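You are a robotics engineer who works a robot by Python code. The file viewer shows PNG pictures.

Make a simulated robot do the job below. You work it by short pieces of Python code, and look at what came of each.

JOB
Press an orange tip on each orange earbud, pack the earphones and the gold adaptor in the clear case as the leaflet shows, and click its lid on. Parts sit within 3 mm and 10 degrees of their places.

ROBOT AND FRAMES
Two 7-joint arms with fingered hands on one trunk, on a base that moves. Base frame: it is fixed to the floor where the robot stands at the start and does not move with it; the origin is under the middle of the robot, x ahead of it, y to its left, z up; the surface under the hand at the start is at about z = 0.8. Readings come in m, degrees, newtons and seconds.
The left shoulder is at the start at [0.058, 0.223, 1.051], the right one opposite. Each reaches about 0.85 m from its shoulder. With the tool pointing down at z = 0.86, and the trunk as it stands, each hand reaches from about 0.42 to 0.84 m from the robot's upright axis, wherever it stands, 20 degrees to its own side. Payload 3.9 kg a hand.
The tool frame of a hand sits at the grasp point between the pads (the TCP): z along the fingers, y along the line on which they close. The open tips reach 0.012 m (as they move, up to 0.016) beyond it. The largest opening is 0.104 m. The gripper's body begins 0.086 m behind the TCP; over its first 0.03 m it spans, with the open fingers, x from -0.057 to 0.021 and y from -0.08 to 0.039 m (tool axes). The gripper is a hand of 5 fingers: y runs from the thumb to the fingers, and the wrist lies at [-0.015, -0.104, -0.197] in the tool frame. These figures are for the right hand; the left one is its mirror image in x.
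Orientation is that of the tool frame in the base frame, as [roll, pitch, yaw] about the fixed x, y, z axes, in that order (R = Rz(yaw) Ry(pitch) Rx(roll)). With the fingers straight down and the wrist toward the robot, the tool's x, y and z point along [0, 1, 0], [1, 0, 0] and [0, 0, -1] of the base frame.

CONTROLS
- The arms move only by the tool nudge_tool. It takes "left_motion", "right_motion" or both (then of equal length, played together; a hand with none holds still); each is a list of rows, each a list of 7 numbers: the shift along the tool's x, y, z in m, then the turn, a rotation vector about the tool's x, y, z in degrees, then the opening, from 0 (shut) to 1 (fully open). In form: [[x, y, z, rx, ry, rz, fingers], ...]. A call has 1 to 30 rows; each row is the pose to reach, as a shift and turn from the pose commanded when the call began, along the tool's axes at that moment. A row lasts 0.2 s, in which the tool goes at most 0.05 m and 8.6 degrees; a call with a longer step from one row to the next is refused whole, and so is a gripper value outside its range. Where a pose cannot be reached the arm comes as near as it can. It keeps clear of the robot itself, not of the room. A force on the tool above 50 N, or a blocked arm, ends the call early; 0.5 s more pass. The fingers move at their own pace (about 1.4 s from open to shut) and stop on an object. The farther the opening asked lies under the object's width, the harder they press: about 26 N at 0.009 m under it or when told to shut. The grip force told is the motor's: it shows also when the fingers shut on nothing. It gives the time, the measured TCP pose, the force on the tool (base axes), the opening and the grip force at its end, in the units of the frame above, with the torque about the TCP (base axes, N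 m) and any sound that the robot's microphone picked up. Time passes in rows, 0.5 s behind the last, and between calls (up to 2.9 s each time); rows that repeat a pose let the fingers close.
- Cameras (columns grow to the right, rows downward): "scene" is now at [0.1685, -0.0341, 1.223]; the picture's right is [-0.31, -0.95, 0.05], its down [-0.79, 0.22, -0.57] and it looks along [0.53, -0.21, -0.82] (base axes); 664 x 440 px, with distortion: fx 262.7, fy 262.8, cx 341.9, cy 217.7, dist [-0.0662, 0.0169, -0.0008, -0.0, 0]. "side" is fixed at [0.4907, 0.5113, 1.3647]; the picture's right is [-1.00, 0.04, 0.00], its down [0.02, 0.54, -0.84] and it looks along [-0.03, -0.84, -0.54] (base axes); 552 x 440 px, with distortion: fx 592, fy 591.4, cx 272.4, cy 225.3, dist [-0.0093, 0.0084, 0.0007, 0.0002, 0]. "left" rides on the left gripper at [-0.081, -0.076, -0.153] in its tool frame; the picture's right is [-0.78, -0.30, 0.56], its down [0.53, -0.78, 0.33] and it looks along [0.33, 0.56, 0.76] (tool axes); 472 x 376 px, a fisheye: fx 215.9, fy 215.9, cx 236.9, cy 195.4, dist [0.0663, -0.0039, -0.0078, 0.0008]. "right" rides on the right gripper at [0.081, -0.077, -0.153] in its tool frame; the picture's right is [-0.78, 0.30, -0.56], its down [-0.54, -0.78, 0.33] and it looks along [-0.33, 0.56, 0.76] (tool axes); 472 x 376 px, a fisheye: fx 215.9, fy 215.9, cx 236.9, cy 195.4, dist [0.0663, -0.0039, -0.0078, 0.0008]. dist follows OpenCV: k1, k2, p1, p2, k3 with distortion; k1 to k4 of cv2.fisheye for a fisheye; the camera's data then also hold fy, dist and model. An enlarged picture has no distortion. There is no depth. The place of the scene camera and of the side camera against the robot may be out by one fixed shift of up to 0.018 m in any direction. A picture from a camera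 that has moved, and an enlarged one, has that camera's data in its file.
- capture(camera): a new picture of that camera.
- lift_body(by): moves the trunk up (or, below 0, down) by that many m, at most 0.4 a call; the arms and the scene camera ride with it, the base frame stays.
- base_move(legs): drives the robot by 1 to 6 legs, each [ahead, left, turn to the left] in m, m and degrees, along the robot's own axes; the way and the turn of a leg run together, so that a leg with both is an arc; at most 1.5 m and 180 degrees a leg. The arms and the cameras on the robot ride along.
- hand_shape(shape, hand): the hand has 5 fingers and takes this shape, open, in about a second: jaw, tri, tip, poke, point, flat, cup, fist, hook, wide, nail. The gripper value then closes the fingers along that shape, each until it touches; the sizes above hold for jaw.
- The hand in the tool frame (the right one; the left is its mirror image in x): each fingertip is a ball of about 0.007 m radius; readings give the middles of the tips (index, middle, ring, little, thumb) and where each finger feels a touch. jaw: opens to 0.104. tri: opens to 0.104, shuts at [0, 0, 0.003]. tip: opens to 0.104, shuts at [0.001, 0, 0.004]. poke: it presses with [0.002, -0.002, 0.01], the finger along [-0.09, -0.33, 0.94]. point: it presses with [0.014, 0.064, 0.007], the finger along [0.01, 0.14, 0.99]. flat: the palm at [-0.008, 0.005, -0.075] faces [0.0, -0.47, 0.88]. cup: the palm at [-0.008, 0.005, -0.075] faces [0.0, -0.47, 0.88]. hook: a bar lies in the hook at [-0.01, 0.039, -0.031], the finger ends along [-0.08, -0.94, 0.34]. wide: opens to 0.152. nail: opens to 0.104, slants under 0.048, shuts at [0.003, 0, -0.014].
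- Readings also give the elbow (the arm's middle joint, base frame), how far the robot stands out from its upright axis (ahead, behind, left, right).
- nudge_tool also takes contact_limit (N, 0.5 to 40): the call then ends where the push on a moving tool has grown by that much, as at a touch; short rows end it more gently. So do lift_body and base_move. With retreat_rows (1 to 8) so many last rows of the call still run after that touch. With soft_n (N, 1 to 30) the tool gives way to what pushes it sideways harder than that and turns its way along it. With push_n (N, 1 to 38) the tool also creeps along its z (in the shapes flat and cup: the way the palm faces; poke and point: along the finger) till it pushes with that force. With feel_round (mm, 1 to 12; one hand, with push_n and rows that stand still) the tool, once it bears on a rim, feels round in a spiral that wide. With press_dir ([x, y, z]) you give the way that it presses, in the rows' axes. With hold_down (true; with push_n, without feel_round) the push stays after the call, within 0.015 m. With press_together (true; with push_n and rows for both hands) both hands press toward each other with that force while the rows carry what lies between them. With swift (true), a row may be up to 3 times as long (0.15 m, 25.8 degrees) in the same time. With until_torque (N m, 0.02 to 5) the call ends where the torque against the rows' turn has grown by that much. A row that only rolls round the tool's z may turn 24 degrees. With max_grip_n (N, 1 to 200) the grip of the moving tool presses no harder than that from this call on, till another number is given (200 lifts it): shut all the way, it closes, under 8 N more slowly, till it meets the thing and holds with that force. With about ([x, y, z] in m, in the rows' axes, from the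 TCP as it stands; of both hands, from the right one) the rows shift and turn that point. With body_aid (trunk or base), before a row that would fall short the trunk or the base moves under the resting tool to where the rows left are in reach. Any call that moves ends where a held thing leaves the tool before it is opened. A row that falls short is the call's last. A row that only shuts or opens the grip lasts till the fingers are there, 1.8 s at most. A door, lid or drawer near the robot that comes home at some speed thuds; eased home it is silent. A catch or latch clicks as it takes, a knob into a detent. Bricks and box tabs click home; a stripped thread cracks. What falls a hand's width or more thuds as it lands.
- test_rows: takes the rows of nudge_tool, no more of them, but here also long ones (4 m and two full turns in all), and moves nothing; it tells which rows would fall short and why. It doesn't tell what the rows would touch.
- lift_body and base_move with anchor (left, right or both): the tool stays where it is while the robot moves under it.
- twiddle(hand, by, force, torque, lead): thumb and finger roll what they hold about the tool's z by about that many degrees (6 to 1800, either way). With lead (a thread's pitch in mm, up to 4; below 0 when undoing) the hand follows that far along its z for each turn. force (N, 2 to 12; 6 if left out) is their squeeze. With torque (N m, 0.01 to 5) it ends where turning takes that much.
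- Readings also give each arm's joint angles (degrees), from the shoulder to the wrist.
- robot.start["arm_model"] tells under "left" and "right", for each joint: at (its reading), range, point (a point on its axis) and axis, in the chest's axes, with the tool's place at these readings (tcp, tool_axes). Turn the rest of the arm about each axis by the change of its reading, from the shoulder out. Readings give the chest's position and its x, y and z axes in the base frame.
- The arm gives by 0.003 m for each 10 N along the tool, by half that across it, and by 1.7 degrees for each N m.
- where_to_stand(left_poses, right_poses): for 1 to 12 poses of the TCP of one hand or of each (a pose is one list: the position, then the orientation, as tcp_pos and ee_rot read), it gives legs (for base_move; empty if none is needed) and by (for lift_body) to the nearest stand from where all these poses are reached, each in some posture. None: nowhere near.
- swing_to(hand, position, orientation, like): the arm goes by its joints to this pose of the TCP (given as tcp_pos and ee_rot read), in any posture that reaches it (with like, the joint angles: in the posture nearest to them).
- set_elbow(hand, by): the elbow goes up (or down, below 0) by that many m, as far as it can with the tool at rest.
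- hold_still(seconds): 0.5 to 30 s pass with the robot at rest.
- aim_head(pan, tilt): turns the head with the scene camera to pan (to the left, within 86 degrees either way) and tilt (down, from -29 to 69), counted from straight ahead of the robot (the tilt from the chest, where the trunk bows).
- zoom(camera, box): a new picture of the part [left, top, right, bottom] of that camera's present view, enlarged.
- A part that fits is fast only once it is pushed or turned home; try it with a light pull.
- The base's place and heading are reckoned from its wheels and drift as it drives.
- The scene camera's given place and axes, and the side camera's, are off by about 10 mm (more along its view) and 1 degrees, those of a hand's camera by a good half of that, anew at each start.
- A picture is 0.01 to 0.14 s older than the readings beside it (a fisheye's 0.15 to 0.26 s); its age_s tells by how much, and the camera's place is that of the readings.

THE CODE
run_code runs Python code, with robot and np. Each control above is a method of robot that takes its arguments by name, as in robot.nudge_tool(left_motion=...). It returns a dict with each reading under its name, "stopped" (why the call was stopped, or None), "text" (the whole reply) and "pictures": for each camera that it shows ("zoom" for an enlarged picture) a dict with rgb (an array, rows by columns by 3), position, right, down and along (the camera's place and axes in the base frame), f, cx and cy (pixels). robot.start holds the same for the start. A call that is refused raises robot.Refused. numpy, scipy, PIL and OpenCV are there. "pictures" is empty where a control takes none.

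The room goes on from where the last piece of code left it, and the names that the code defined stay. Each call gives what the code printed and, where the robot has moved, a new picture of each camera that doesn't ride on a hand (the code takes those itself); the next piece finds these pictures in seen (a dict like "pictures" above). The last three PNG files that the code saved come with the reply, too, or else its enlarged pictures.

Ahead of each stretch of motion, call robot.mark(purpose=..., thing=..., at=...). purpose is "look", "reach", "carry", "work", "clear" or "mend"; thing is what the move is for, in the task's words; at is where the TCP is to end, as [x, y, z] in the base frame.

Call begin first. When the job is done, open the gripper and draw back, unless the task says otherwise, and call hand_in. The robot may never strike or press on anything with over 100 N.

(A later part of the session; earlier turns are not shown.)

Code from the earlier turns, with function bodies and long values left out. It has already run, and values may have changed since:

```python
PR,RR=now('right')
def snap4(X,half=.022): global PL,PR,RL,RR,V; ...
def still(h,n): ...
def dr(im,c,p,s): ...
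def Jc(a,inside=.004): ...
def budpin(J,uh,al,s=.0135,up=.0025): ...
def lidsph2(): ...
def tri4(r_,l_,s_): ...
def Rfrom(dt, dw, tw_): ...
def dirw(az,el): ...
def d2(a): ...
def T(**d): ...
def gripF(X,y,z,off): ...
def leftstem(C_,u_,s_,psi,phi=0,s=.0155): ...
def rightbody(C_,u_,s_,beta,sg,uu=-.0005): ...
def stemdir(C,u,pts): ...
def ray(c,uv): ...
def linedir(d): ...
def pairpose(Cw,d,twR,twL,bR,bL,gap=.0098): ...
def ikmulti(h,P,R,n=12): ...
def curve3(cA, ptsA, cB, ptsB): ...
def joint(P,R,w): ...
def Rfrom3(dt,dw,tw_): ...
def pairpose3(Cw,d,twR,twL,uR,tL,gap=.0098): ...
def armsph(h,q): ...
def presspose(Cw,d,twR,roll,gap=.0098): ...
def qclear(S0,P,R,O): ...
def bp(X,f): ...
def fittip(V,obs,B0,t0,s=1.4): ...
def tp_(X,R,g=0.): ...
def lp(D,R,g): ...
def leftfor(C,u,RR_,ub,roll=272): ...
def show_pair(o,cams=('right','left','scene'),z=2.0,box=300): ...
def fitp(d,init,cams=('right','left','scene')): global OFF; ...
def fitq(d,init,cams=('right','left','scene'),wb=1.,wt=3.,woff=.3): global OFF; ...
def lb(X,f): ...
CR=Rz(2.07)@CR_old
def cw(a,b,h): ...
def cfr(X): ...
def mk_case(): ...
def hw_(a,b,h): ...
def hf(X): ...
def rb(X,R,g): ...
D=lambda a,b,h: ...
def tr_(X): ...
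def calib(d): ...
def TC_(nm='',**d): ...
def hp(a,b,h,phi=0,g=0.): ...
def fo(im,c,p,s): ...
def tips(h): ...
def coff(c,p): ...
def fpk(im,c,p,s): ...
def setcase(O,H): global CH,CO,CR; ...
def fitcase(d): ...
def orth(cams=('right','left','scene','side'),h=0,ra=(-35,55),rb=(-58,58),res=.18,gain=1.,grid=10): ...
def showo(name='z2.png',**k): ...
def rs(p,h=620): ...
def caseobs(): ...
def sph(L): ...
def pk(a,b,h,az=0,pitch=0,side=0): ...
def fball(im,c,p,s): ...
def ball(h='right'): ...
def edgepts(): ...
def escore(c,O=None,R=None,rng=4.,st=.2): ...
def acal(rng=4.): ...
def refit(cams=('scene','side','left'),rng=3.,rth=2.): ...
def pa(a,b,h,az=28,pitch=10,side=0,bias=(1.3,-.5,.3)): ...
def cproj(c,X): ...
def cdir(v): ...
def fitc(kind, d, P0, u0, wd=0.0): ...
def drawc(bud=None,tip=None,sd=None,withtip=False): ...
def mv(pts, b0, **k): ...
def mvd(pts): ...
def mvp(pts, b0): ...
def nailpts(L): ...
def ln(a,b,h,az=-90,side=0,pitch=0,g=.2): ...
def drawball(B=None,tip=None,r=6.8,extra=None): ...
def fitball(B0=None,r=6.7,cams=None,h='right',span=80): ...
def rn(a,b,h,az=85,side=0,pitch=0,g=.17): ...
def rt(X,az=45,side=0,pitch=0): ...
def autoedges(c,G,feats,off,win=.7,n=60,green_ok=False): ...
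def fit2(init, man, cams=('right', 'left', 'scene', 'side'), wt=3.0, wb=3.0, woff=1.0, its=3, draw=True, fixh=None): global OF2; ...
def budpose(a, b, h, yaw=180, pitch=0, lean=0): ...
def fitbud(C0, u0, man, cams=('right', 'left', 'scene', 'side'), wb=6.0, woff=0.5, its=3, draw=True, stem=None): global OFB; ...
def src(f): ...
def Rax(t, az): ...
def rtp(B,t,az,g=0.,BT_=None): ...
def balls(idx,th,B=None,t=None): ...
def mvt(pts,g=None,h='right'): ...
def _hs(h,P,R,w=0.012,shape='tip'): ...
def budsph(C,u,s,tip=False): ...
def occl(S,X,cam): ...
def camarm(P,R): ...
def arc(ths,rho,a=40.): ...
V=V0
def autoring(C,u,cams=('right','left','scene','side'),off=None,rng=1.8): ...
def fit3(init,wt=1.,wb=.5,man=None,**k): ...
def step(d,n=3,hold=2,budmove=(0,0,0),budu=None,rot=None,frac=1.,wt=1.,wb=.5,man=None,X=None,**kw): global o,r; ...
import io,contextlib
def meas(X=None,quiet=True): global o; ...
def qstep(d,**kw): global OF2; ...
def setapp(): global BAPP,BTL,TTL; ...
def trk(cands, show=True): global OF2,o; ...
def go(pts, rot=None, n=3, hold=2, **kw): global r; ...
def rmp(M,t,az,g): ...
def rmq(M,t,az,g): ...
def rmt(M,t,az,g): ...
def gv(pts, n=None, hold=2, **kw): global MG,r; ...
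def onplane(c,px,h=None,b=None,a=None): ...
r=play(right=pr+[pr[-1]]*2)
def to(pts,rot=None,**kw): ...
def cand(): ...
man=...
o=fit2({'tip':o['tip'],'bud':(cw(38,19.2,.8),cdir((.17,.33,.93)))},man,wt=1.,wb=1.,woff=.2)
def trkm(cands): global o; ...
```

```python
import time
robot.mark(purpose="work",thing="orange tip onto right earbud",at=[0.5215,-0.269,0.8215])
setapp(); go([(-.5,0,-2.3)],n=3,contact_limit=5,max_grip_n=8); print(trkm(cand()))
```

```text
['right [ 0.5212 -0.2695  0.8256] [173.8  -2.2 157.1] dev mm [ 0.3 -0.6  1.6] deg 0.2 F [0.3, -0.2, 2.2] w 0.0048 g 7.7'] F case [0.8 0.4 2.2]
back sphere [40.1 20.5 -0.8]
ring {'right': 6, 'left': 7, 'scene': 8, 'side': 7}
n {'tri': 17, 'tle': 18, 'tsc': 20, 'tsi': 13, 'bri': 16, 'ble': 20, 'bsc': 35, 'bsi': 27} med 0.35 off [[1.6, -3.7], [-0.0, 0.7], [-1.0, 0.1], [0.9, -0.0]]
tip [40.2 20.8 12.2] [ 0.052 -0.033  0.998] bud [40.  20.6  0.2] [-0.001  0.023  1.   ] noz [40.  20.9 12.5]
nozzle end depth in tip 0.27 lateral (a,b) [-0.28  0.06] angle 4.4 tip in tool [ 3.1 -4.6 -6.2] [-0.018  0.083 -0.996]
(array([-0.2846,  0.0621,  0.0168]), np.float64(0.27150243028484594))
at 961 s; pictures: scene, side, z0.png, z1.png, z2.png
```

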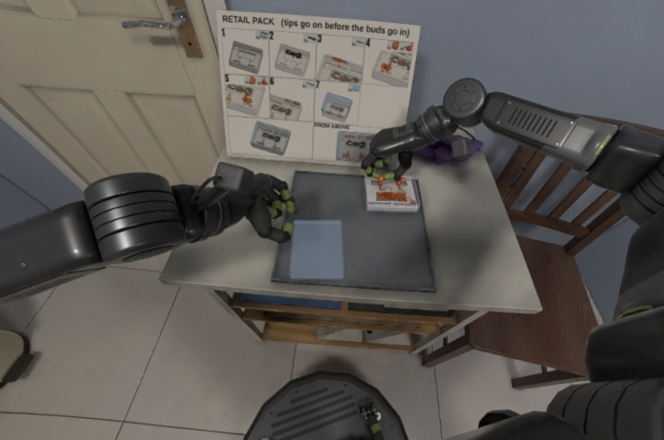

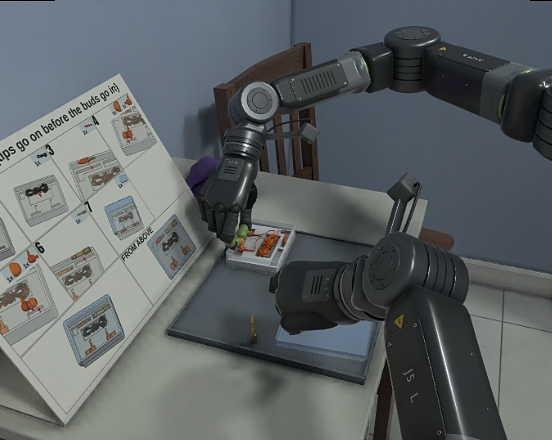

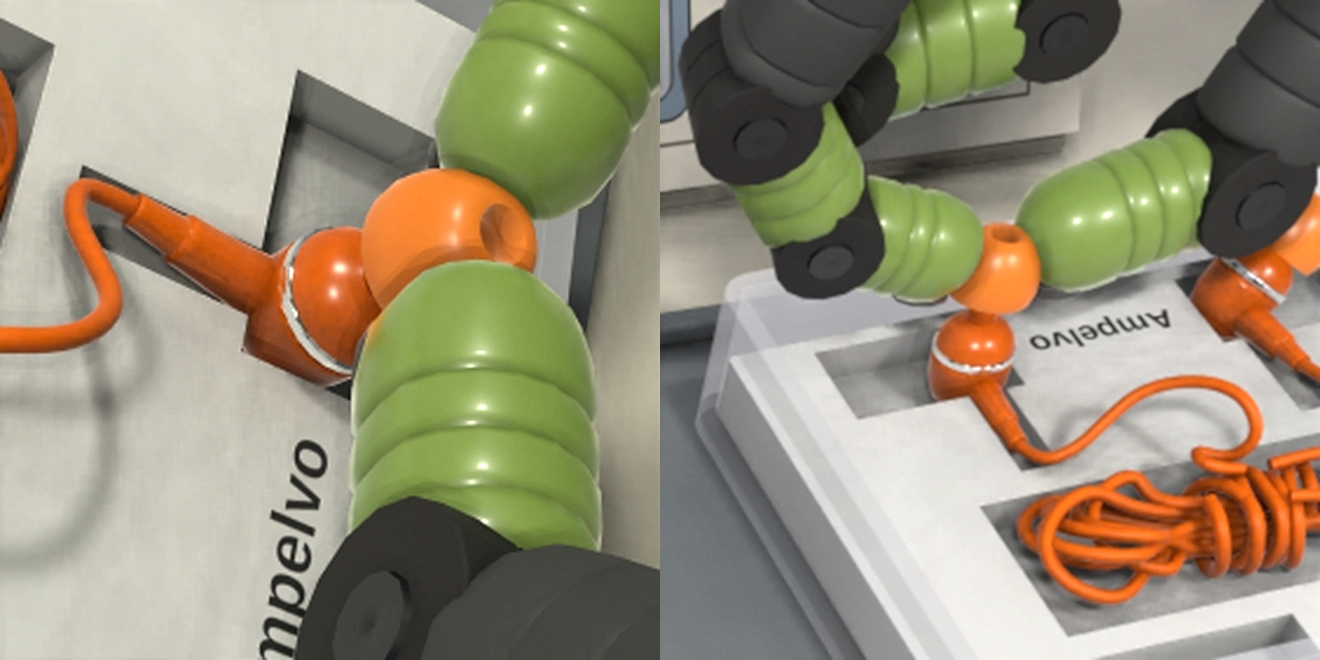

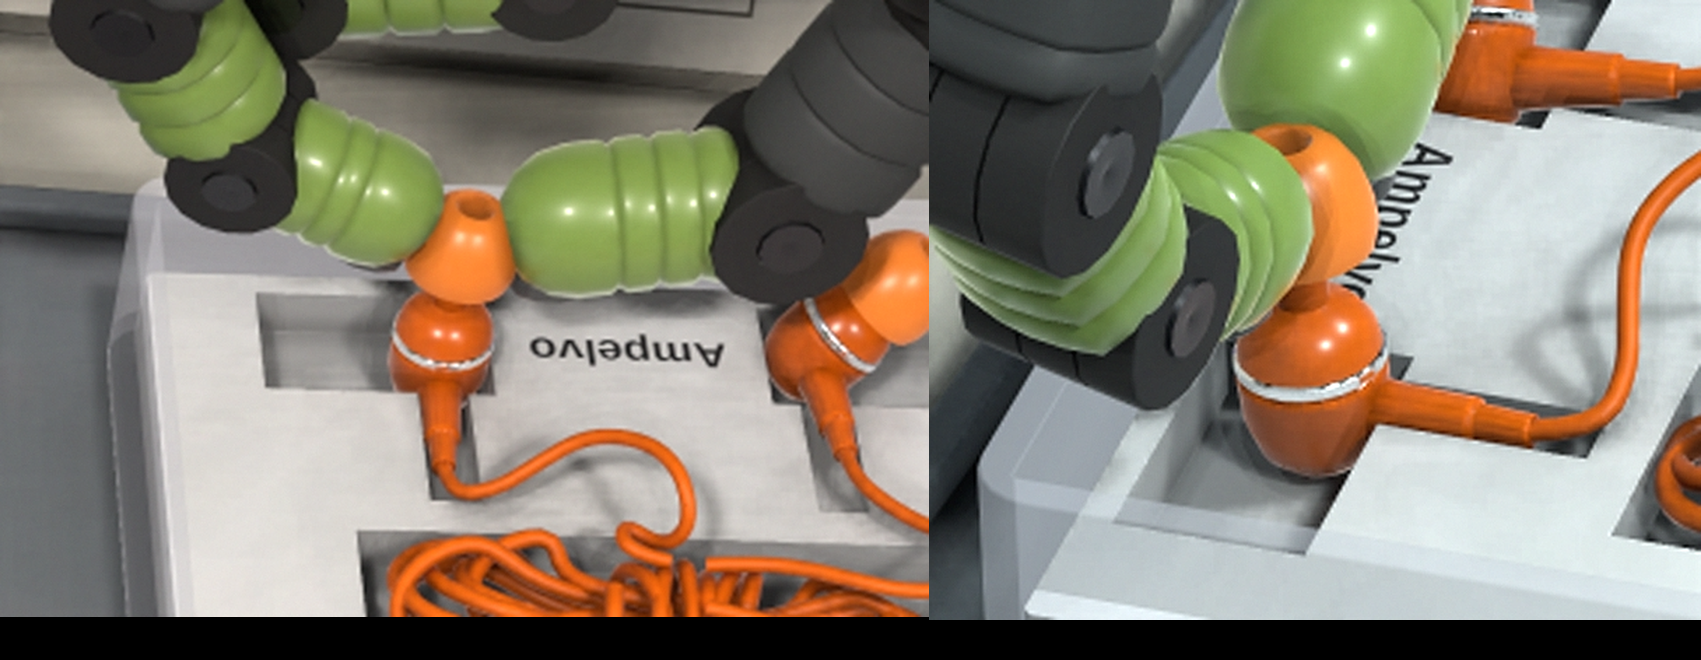

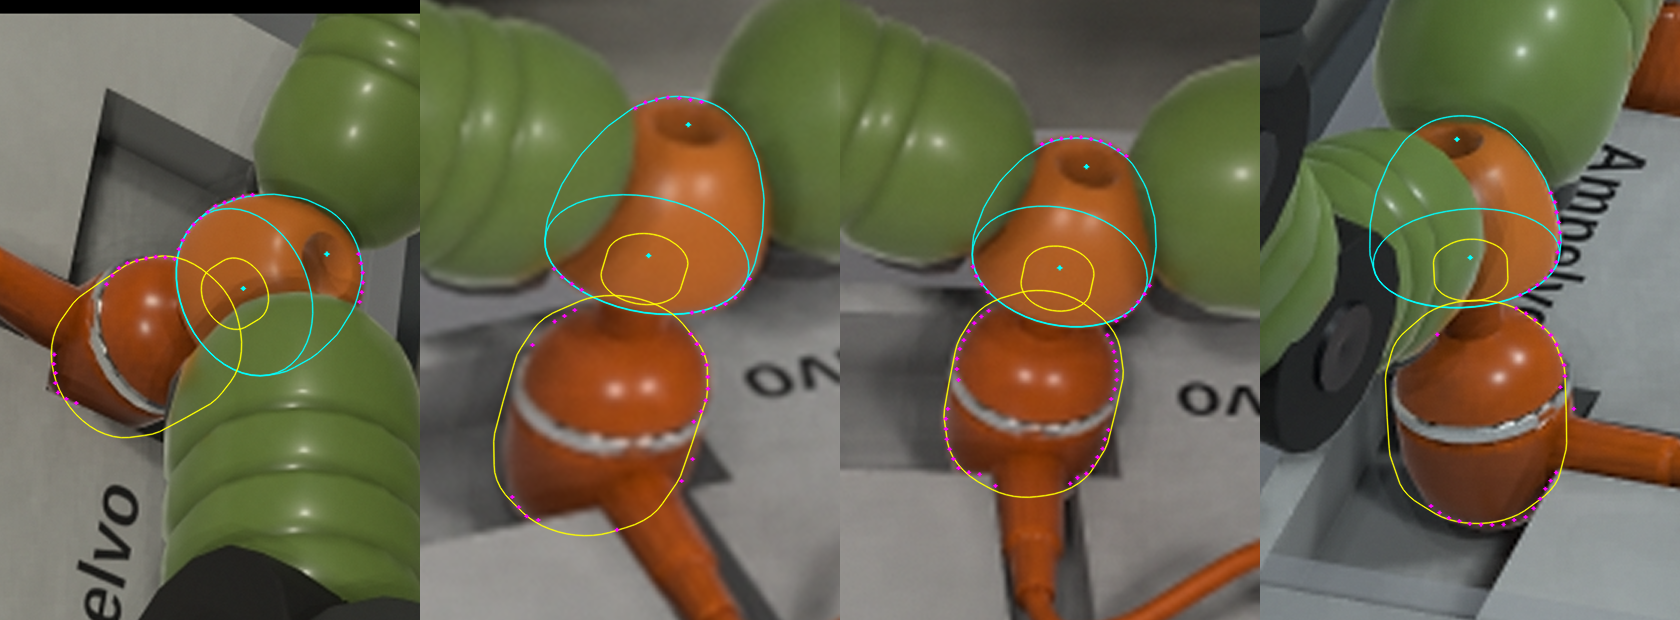

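```python
setapp(); go([(0,0,-2.3)],n=3,contact_limit=5,max_grip_n=8); print(trkm(cand()))
```

```text
['right [ 0.5216 -0.2689  0.8232] [173.7  -2.1 157. ] dev mm [ 0.7 -0.   1.5] deg 0.3 F [1.7, 0.1, 3.8] w 0.005 g 7.7'] F case [1.9 0.2 4.3]
back sphere [39.4 20.6 -0.5]
ring {'right': 6, 'left': 8, 'scene': 8, 'side': 7}
n {'tri': 16, 'tle': 13, 'tsc': 18, 'tsi': 11, 'bri': 16, 'ble': 24, 'bsc': 32, 'bsi': 29} med 0.42 off [[0.7, -2.3], [-0.0, 0.7], [-1.0, 0.1], [0.9, -0.0]]
tip [40.1 21.1 10.4] [ 0.069 -0.023  0.997] bud [39.5 20.7  0.5] [0.072 0.029 0.997] noz [40.4 21.  12.8]
nozzle end depth in tip 2.43 lateral (a,b) [0.14 0.02] angle 3.0 tip in tool [ 2.8 -3.2 -7.6] [-0.035  0.095 -0.995]
(array([ 0.1438,  0.0161, -0.0095]), np.float64(2.434788305964361))
at 962 s; pictures: scene, side, z0.png, z1.png, z2.png
```

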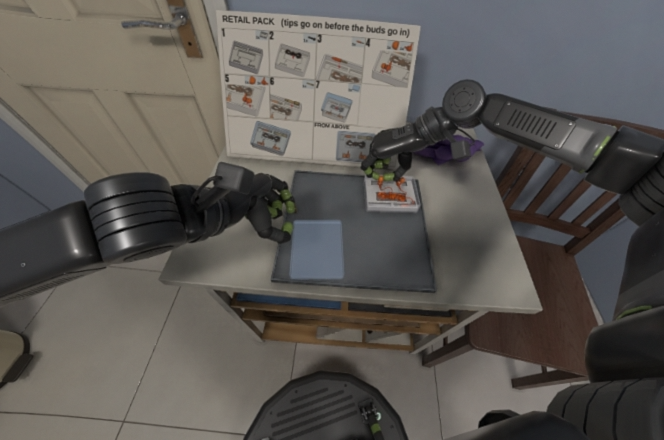

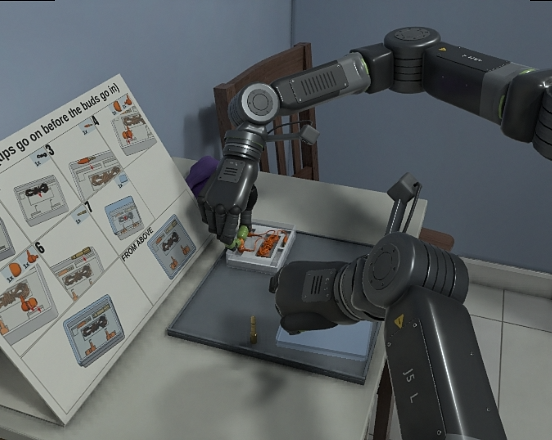

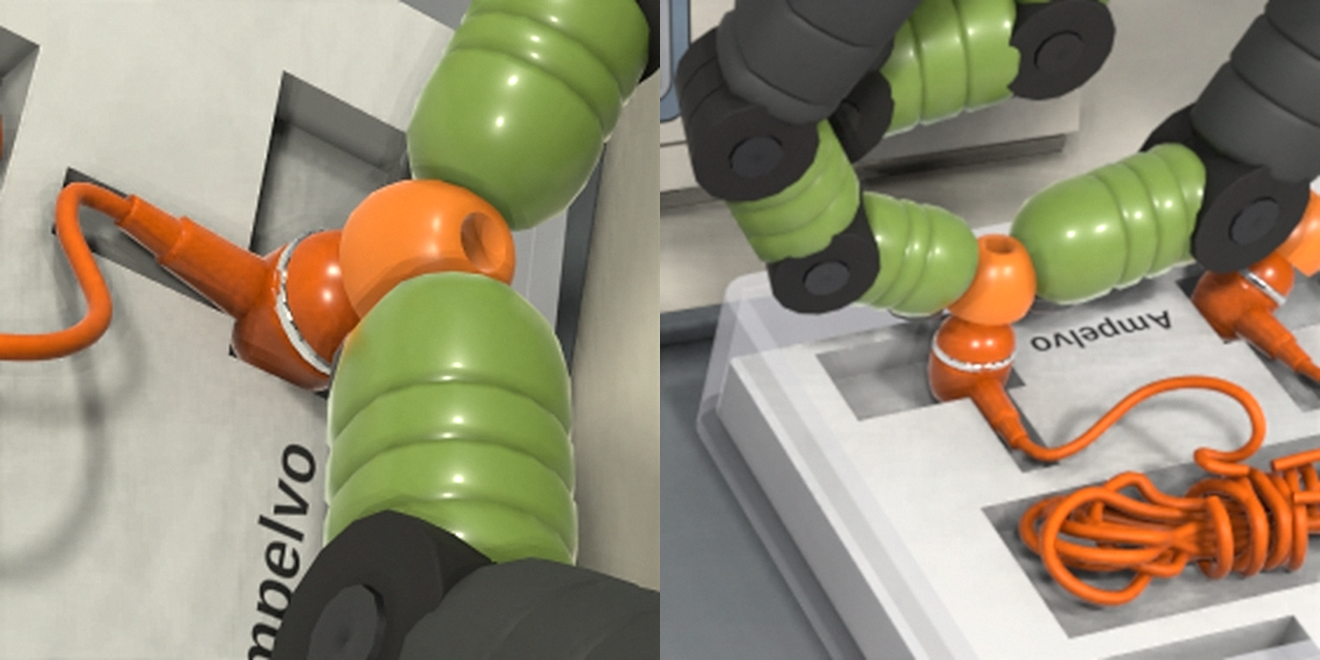

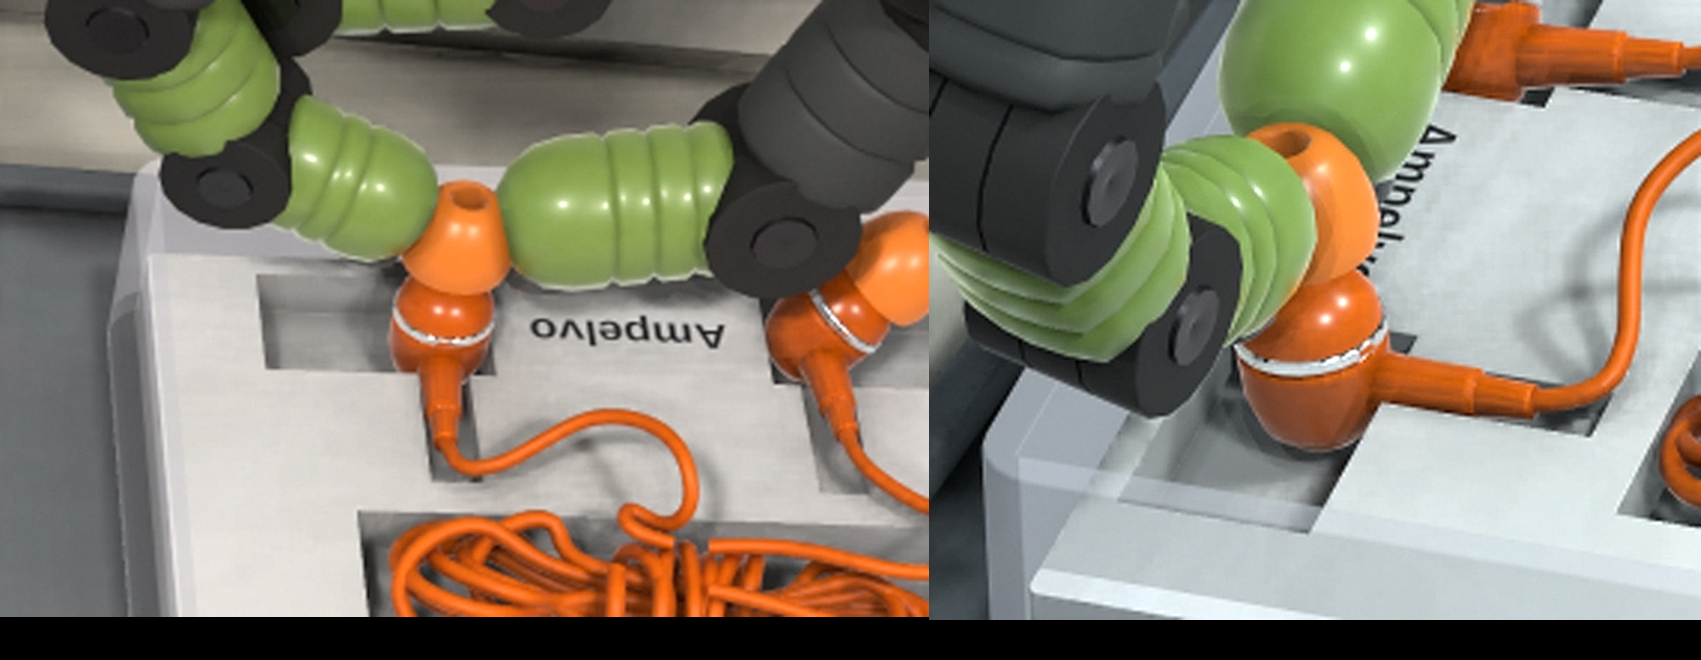

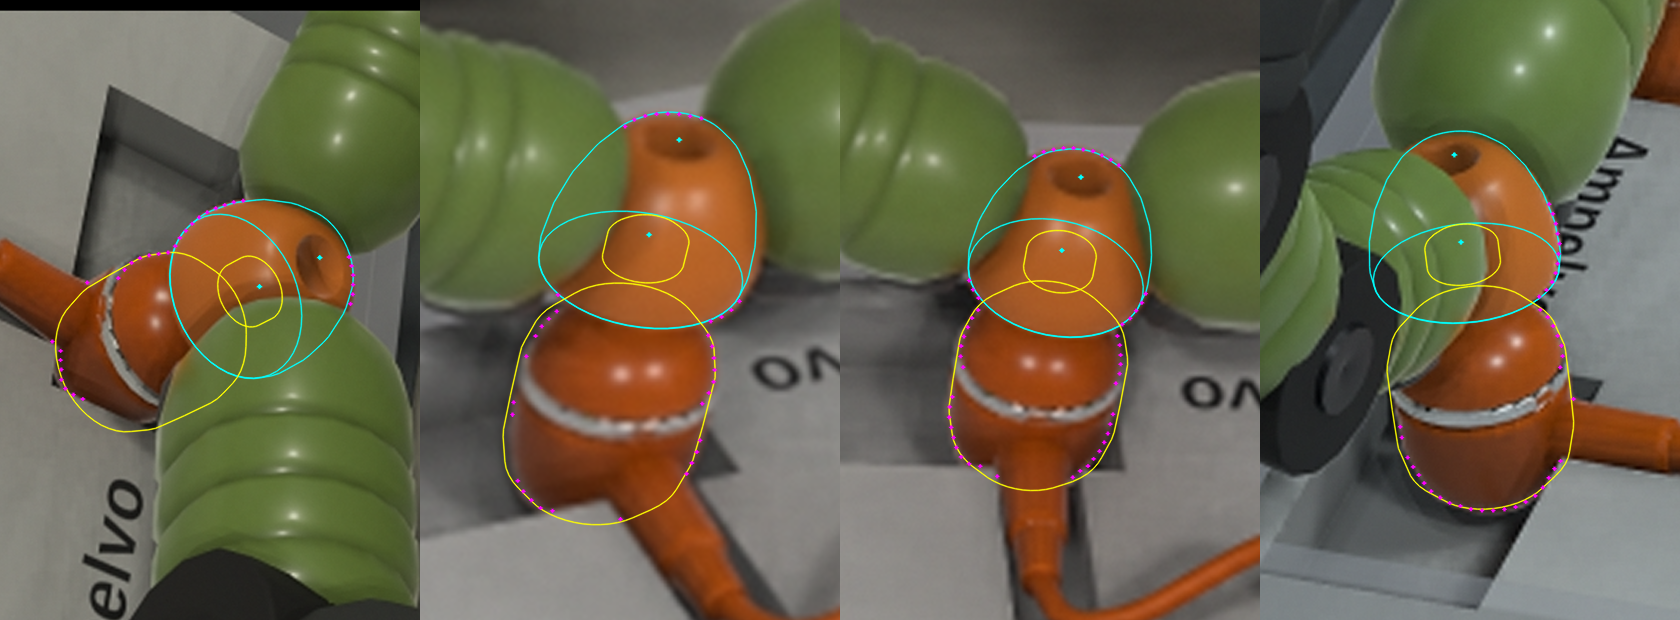

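```python
setapp(); go([(-.1,0,-2.4)],n=3,contact_limit=5,max_grip_n=8); print(trkm(cand()))
print(r['text'][:1500])
```

```text
['right [ 0.5219 -0.2691  0.821 ] [173.8  -2.2 157. ] dev mm [ 1.1 -0.2  1.7] deg 0.3 F [1.5, -0.2, 2.5] w 0.005 g 8.4', '  > heard: snap'] F case [1.6 0.6 3. ]
back sphere [39.7 20.5 -0.5]
ring {'right': 6, 'left': 8, 'scene': 8, 'side': 6}
n {'tri': 15, 'tle': 9, 'tsc': 17, 'tsi': 9, 'bri': 15, 'ble': 12, 'bsc': 30, 'bsi': 20} med 0.37 off [[0.8, -3.7], [-0.0, 0.7], [-1.0, 0.1], [0.9, -0.0]]
tip [39.7 20.8  7.9] [ 0.089 -0.012  0.996] bud [39.8 20.6  0.6] [0.018 0.009 1.   ] noz [40.  20.7 12.9]
nozzle end depth in tip 5.05 lateral (a,b) [-0.16 -0.02] angle 4.2 tip in tool [ 2.5 -4.8 -7.6] [-0.053  0.105 -0.993]
(array([-0.1605, -0.0222,  0.014 ]), np.float64(5.045618117248887))
clock: 962.9
left_tcp_pos: [0.4166, -0.0607, 0.884]
left_ee_rot: [-180.0, 34.9, 74.0]
left_wrist_force: [-0.3, 0.0, -0.5]
left_mean force: [0.13, -0.06, -0.16]
left_wrist_torque: [-0.01, -0.01, -0.01]
left_grip_width: 0.0201
left_grasp_force: 0.2
left_shape: nail
left_fingertips: [[-0.0028, 0.0176, -0.0129], [0.0081, -0.0035, -0.0476], [0.0253, -0.0065, -0.0549], [0.0364, -0.0085, -0.0616], [-0.0015, -0.0188, -0.0151]]
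left_joint angles: [81.7, 32.7, -73.8, 126.2, 51.0, -64.6, 89.7]
left_elbow: [0.3327, 0.3826, 0.9697]
right_tcp_pos: [0.5219, -0.2691, 0.821]
right_ee_rot: [173.8, -2.2, 157.0]
right_wrist_force: [1.5, -0.2, 2.5]
right_mean force: [1.74, 0.07, 3.02]
right_wrist_torque: [0.0, 0.03, 0.0]
right_grip_width: 0.005
right_grasp_force: 8.4
right_shape: nail
right_fingertips: [[0.0042, 0.0089, -0.0129], [-0.009, -0.0021, -0.0581], [-0.0262, -0.0042, -0.0655], [-0.0368, -0.0044, -0.0696], [0.0032, -0.0114, -0.0159]]
right_touch: [[0.003, 0.0041, -0.0088], -, -, -, [0.0029, -0.0066, -0.0097]]
right_joint angles: [98.6, 64.8, -96.7, 91.8, 124.3, -53.2, -53.1]
right_elbow: [0.2156, -0.509, 1.0467]
right joints allow a turn about the tool's z of: [200.0, -130.0]
trunk travel left (down, up): [-0.175, 0.216]
robot x, y, heading: [0.0013, 0.0006, 0.0]
stands out: [0.587, 0.423, 0.452, 0.578]
chest position: [0.0195, -0.0012, 1.0573]
chest axes: [[0.9859, 0.0002, -0.1671], [0.0, 1.0, 0.001], [0.1671, -0.001, 0.9859]]
head pan, tilt: [-18.1, 45.9]
heard: snap
at 963 s; pictures: scene, side, z0.png, z1.png, z2.png
```

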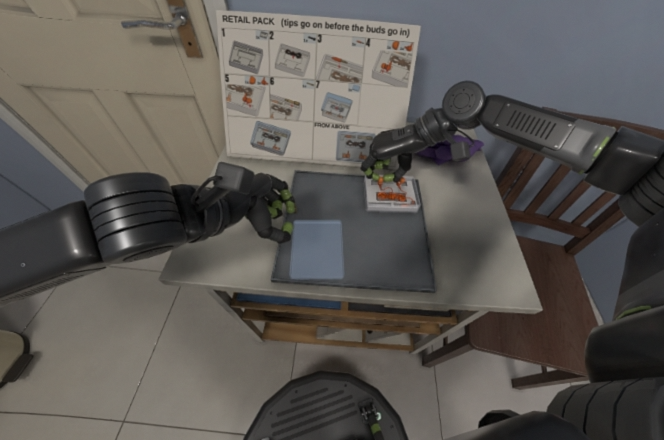

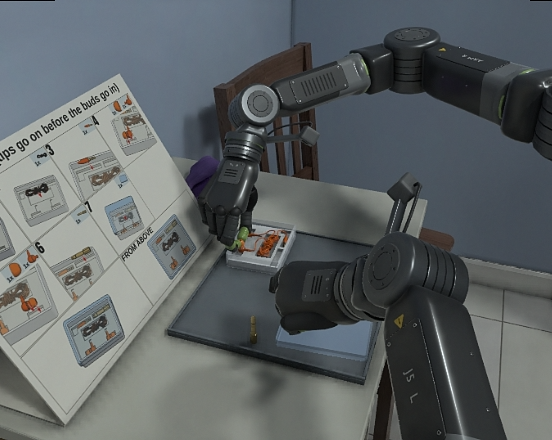

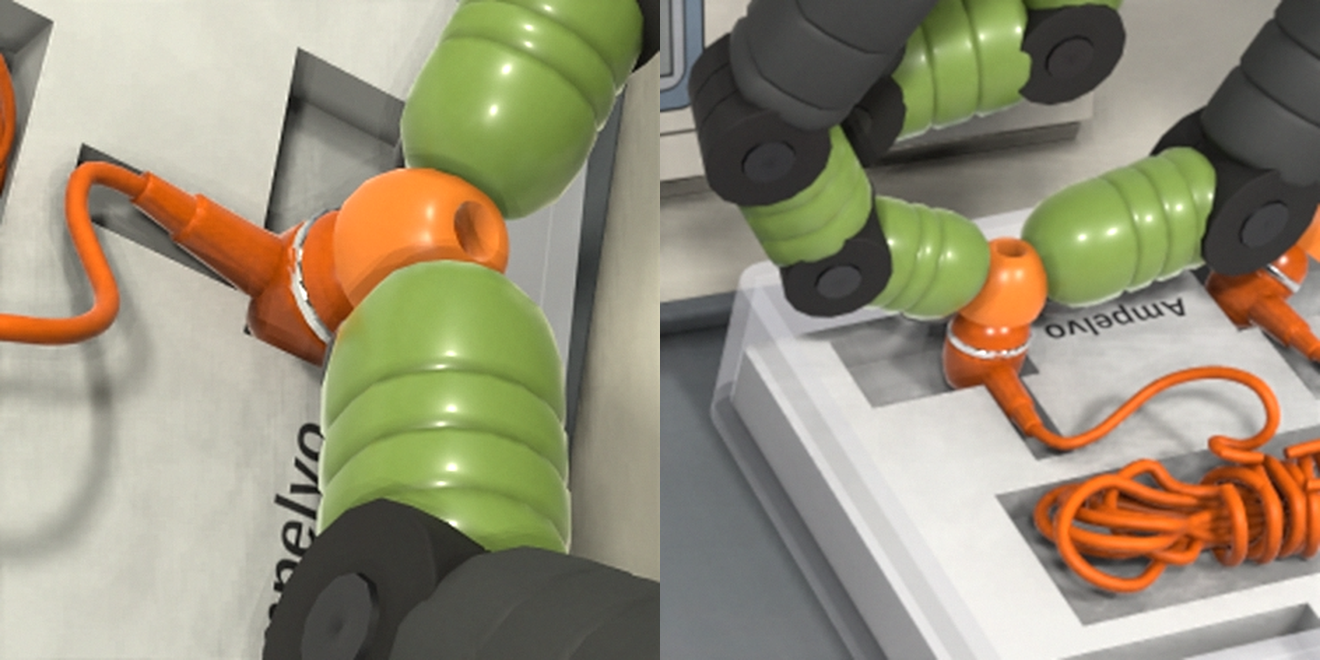

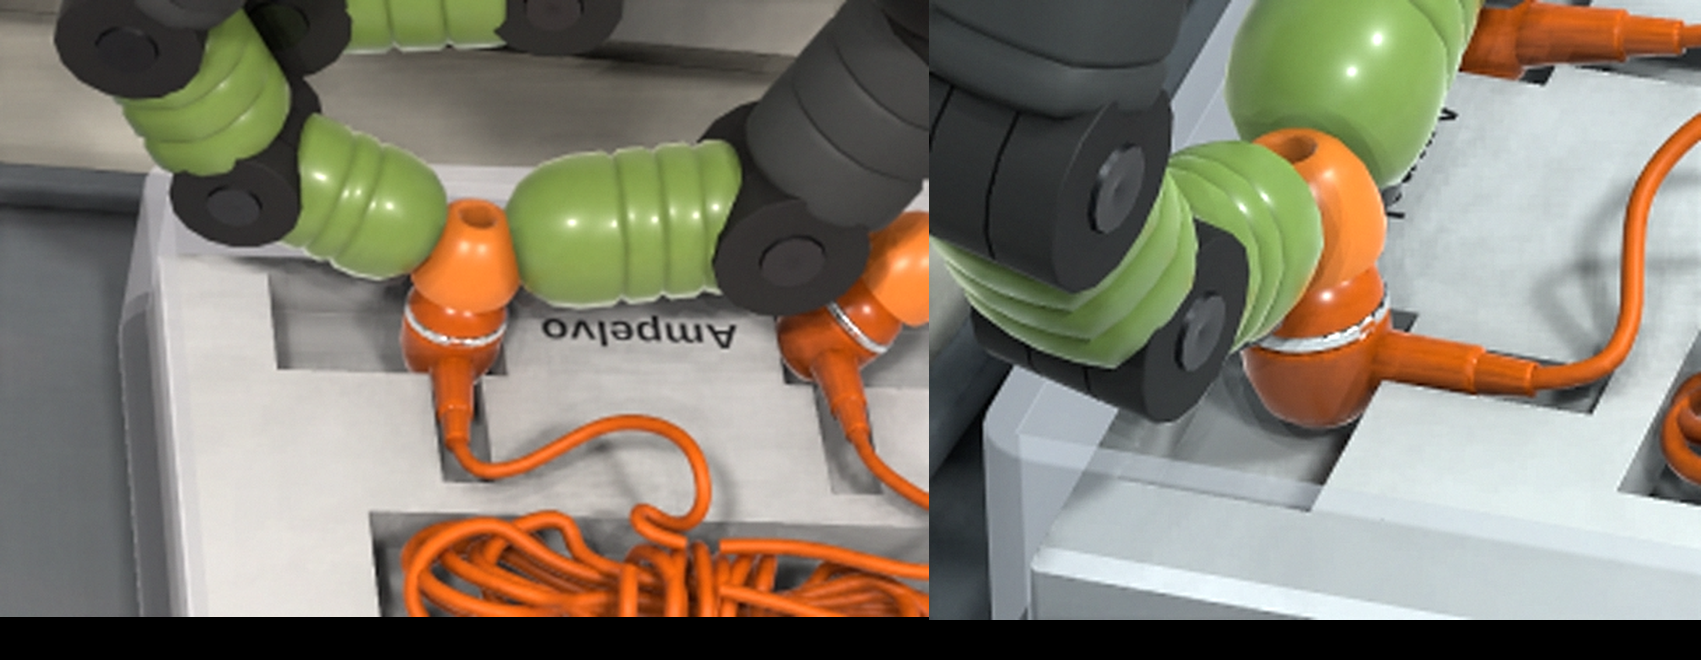

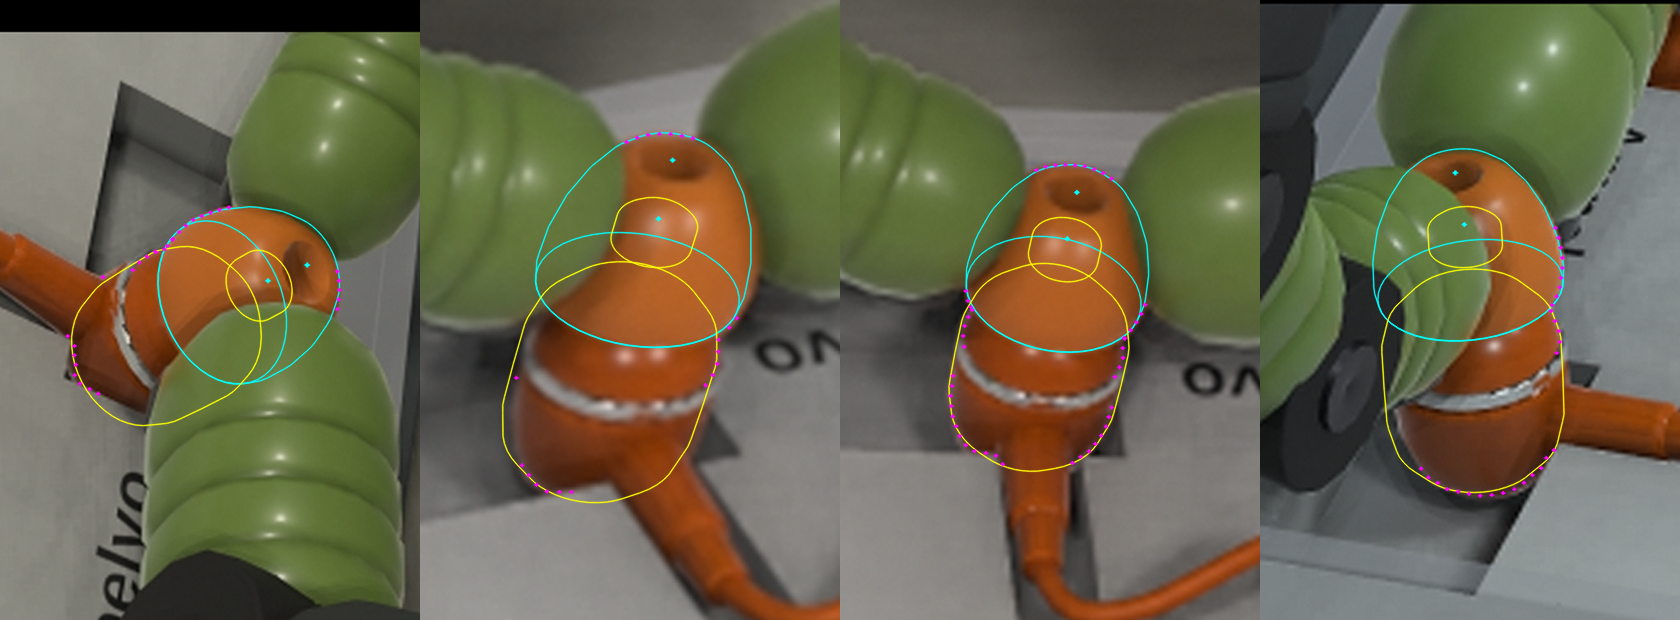

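```python
setapp(); go([(.2,0,-1.1)],n=2,contact_limit=4,max_grip_n=8); print(trkm(cand()))
```

```text
['right [ 0.5213 -0.2678  0.8198] [173.8  -2.2 157. ] dev mm [0.3 1.1 1.6] deg 0.3 F [-0.2, 0.2, 3.5] w 0.0051 g 8.2'] F case [ 1.  -0.6  4.5]
back sphere [39.7 20.8 -0.5]
ring {'right': 6, 'left': 8, 'scene': 8, 'side': 6}
n {'tri': 16, 'tle': 13, 'tsc': 15, 'tsi': 9, 'bri': 16, 'ble': 14, 'bsc': 28, 'bsi': 22} med 0.40 off [[0.7, -3.1], [-0.0, 0.7], [-1.0, 0.1], [0.9, -0.0]]
tip [39.8 21.   7.3] [0.095 0.003 0.995] bud [39.8 20.8  0.6] [0.038 0.015 0.999] noz [40.2 21.  12.9]
nozzle end depth in tip 5.63 lateral (a,b) [-0.04 -0.02] angle 3.4 tip in tool [ 2.3 -3.7 -6.8] [-0.056  0.122 -0.991]
(array([-0.0405, -0.016 ,  0.0039]), np.float64(5.626832261324713))
at 964 s; pictures: scene, side, z0.png, z1.png, z2.png
```

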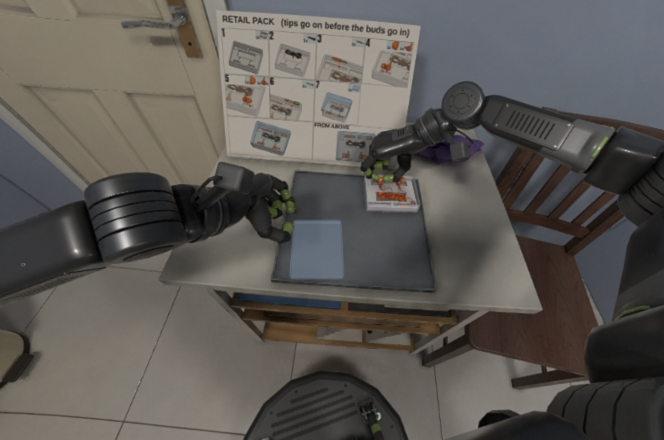

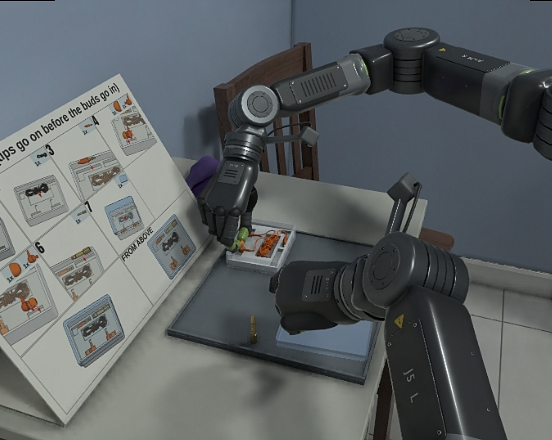

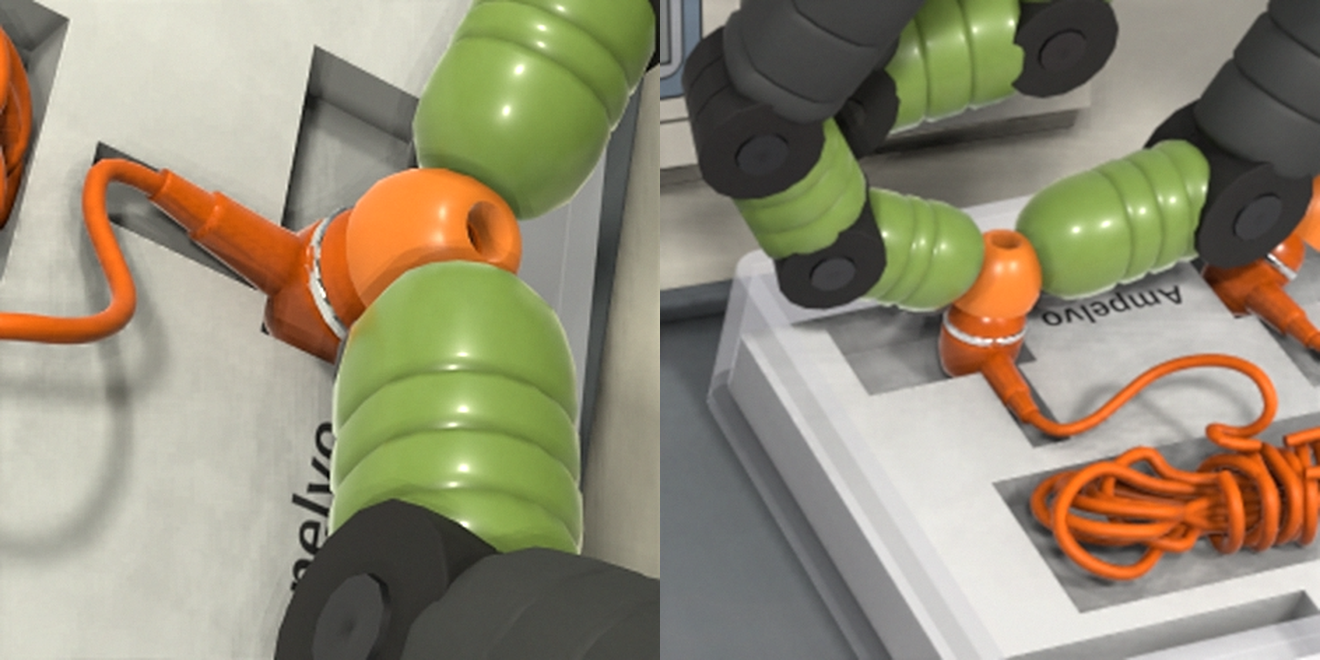

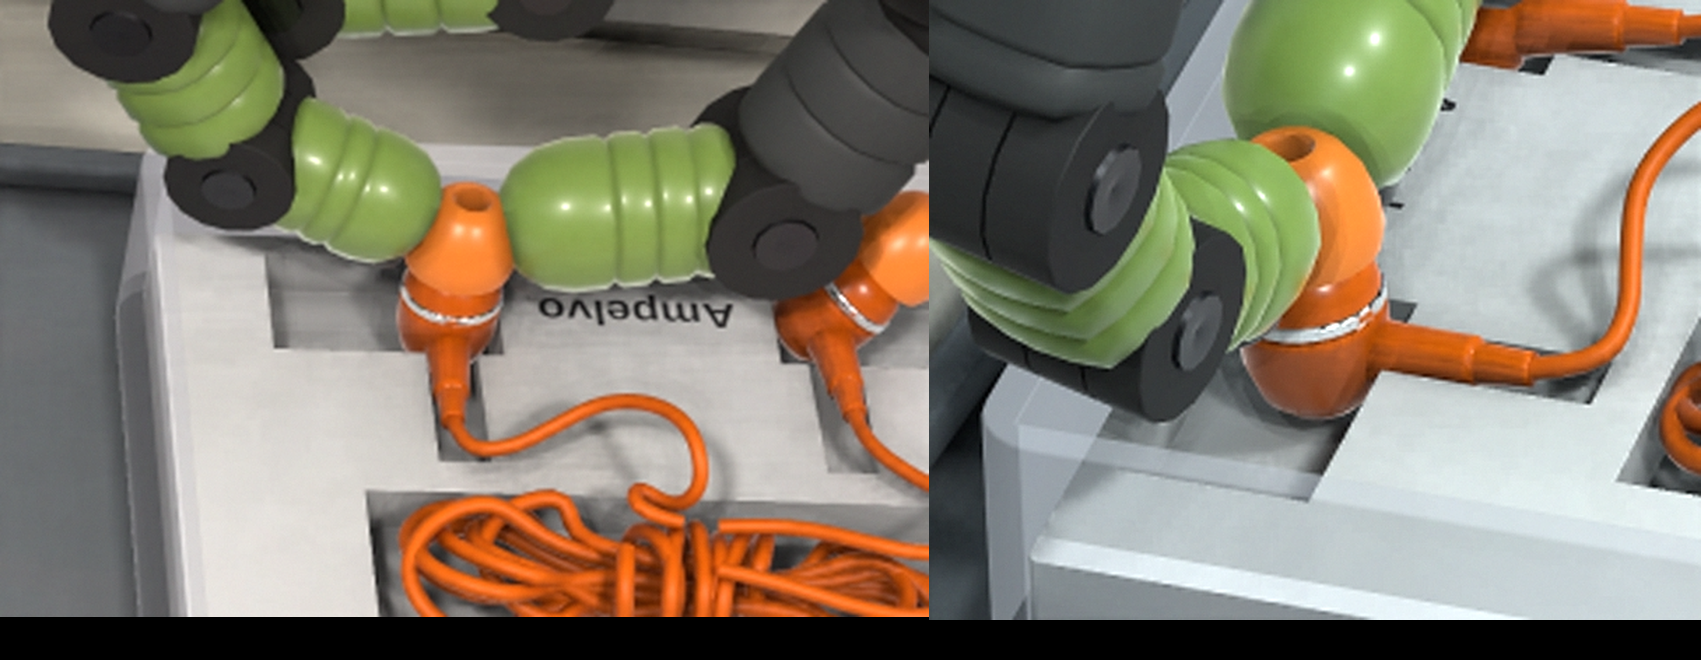

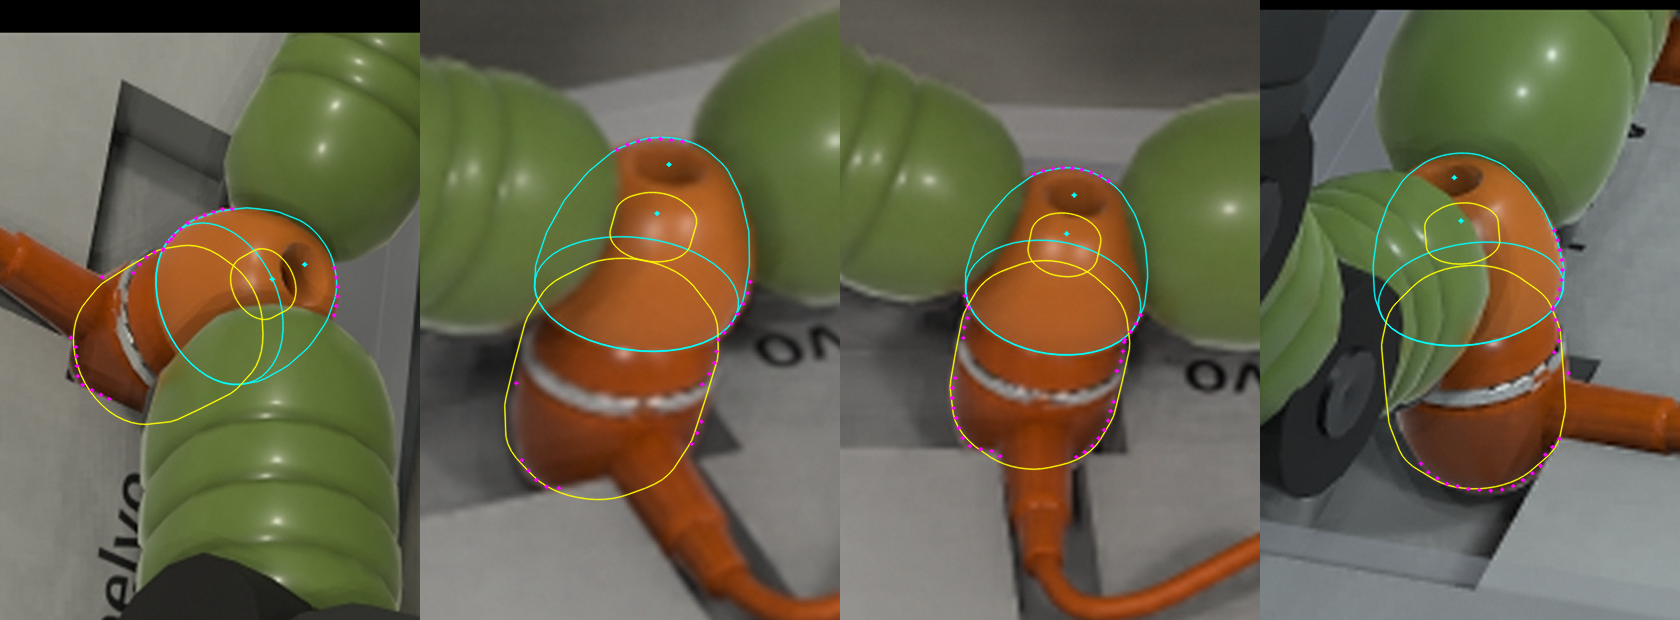

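```python
robot.mark(purpose="work",thing="light pull on the right earbud's tip",at=[0.5213,-0.268,0.825])
setapp(); go([(0,0,6)],n=3,max_grip_n=8); 
C=cfr(o['bud'][0]);u=o['bud'][1]@CR
print(trkm([(C+[0,0,4.5],u),(C,u)]))
```

```text
['right [ 0.5217 -0.2684  0.8237] [173.8  -2.1 157.1] dev mm [ 0.7  0.5 -0.5] deg 0.2 F [-0.4, 0.3, 0.5] w 0.0049 g 8.0'] F case [-0.1  0.1 -0.2]
back sphere [39.3 21.3  3.2]
ring {'right': 6, 'left': 9, 'scene': 8, 'side': 6}
n {'tri': 16, 'tle': 13, 'tsc': 16, 'tsi': 9, 'bri': 20, 'ble': 27, 'bsc': 28, 'bsi': 26} med 0.40 off [[1.7, -2.2], [-0.0, 0.7], [-1.0, 0.1], [0.9, -0.0]]
tip [39.8 21.1 11.1] [0.101 0.01  0.995] bud [39.4 21.3  4.3] [ 0.096 -0.025  0.995] noz [40.6 21.  16.5]
nozzle end depth in tip 5.47 lateral (a,b) [ 0.33 -0.16] angle 2.0 tip in tool [ 4.1 -3.7 -6.9] [-0.063  0.128 -0.99 ]
(array([ 0.3273, -0.1589, -0.0315]), np.float64(5.466691456641027))
at 965 s; pictures: scene, side, z0.png, z1.png, z2.png
```

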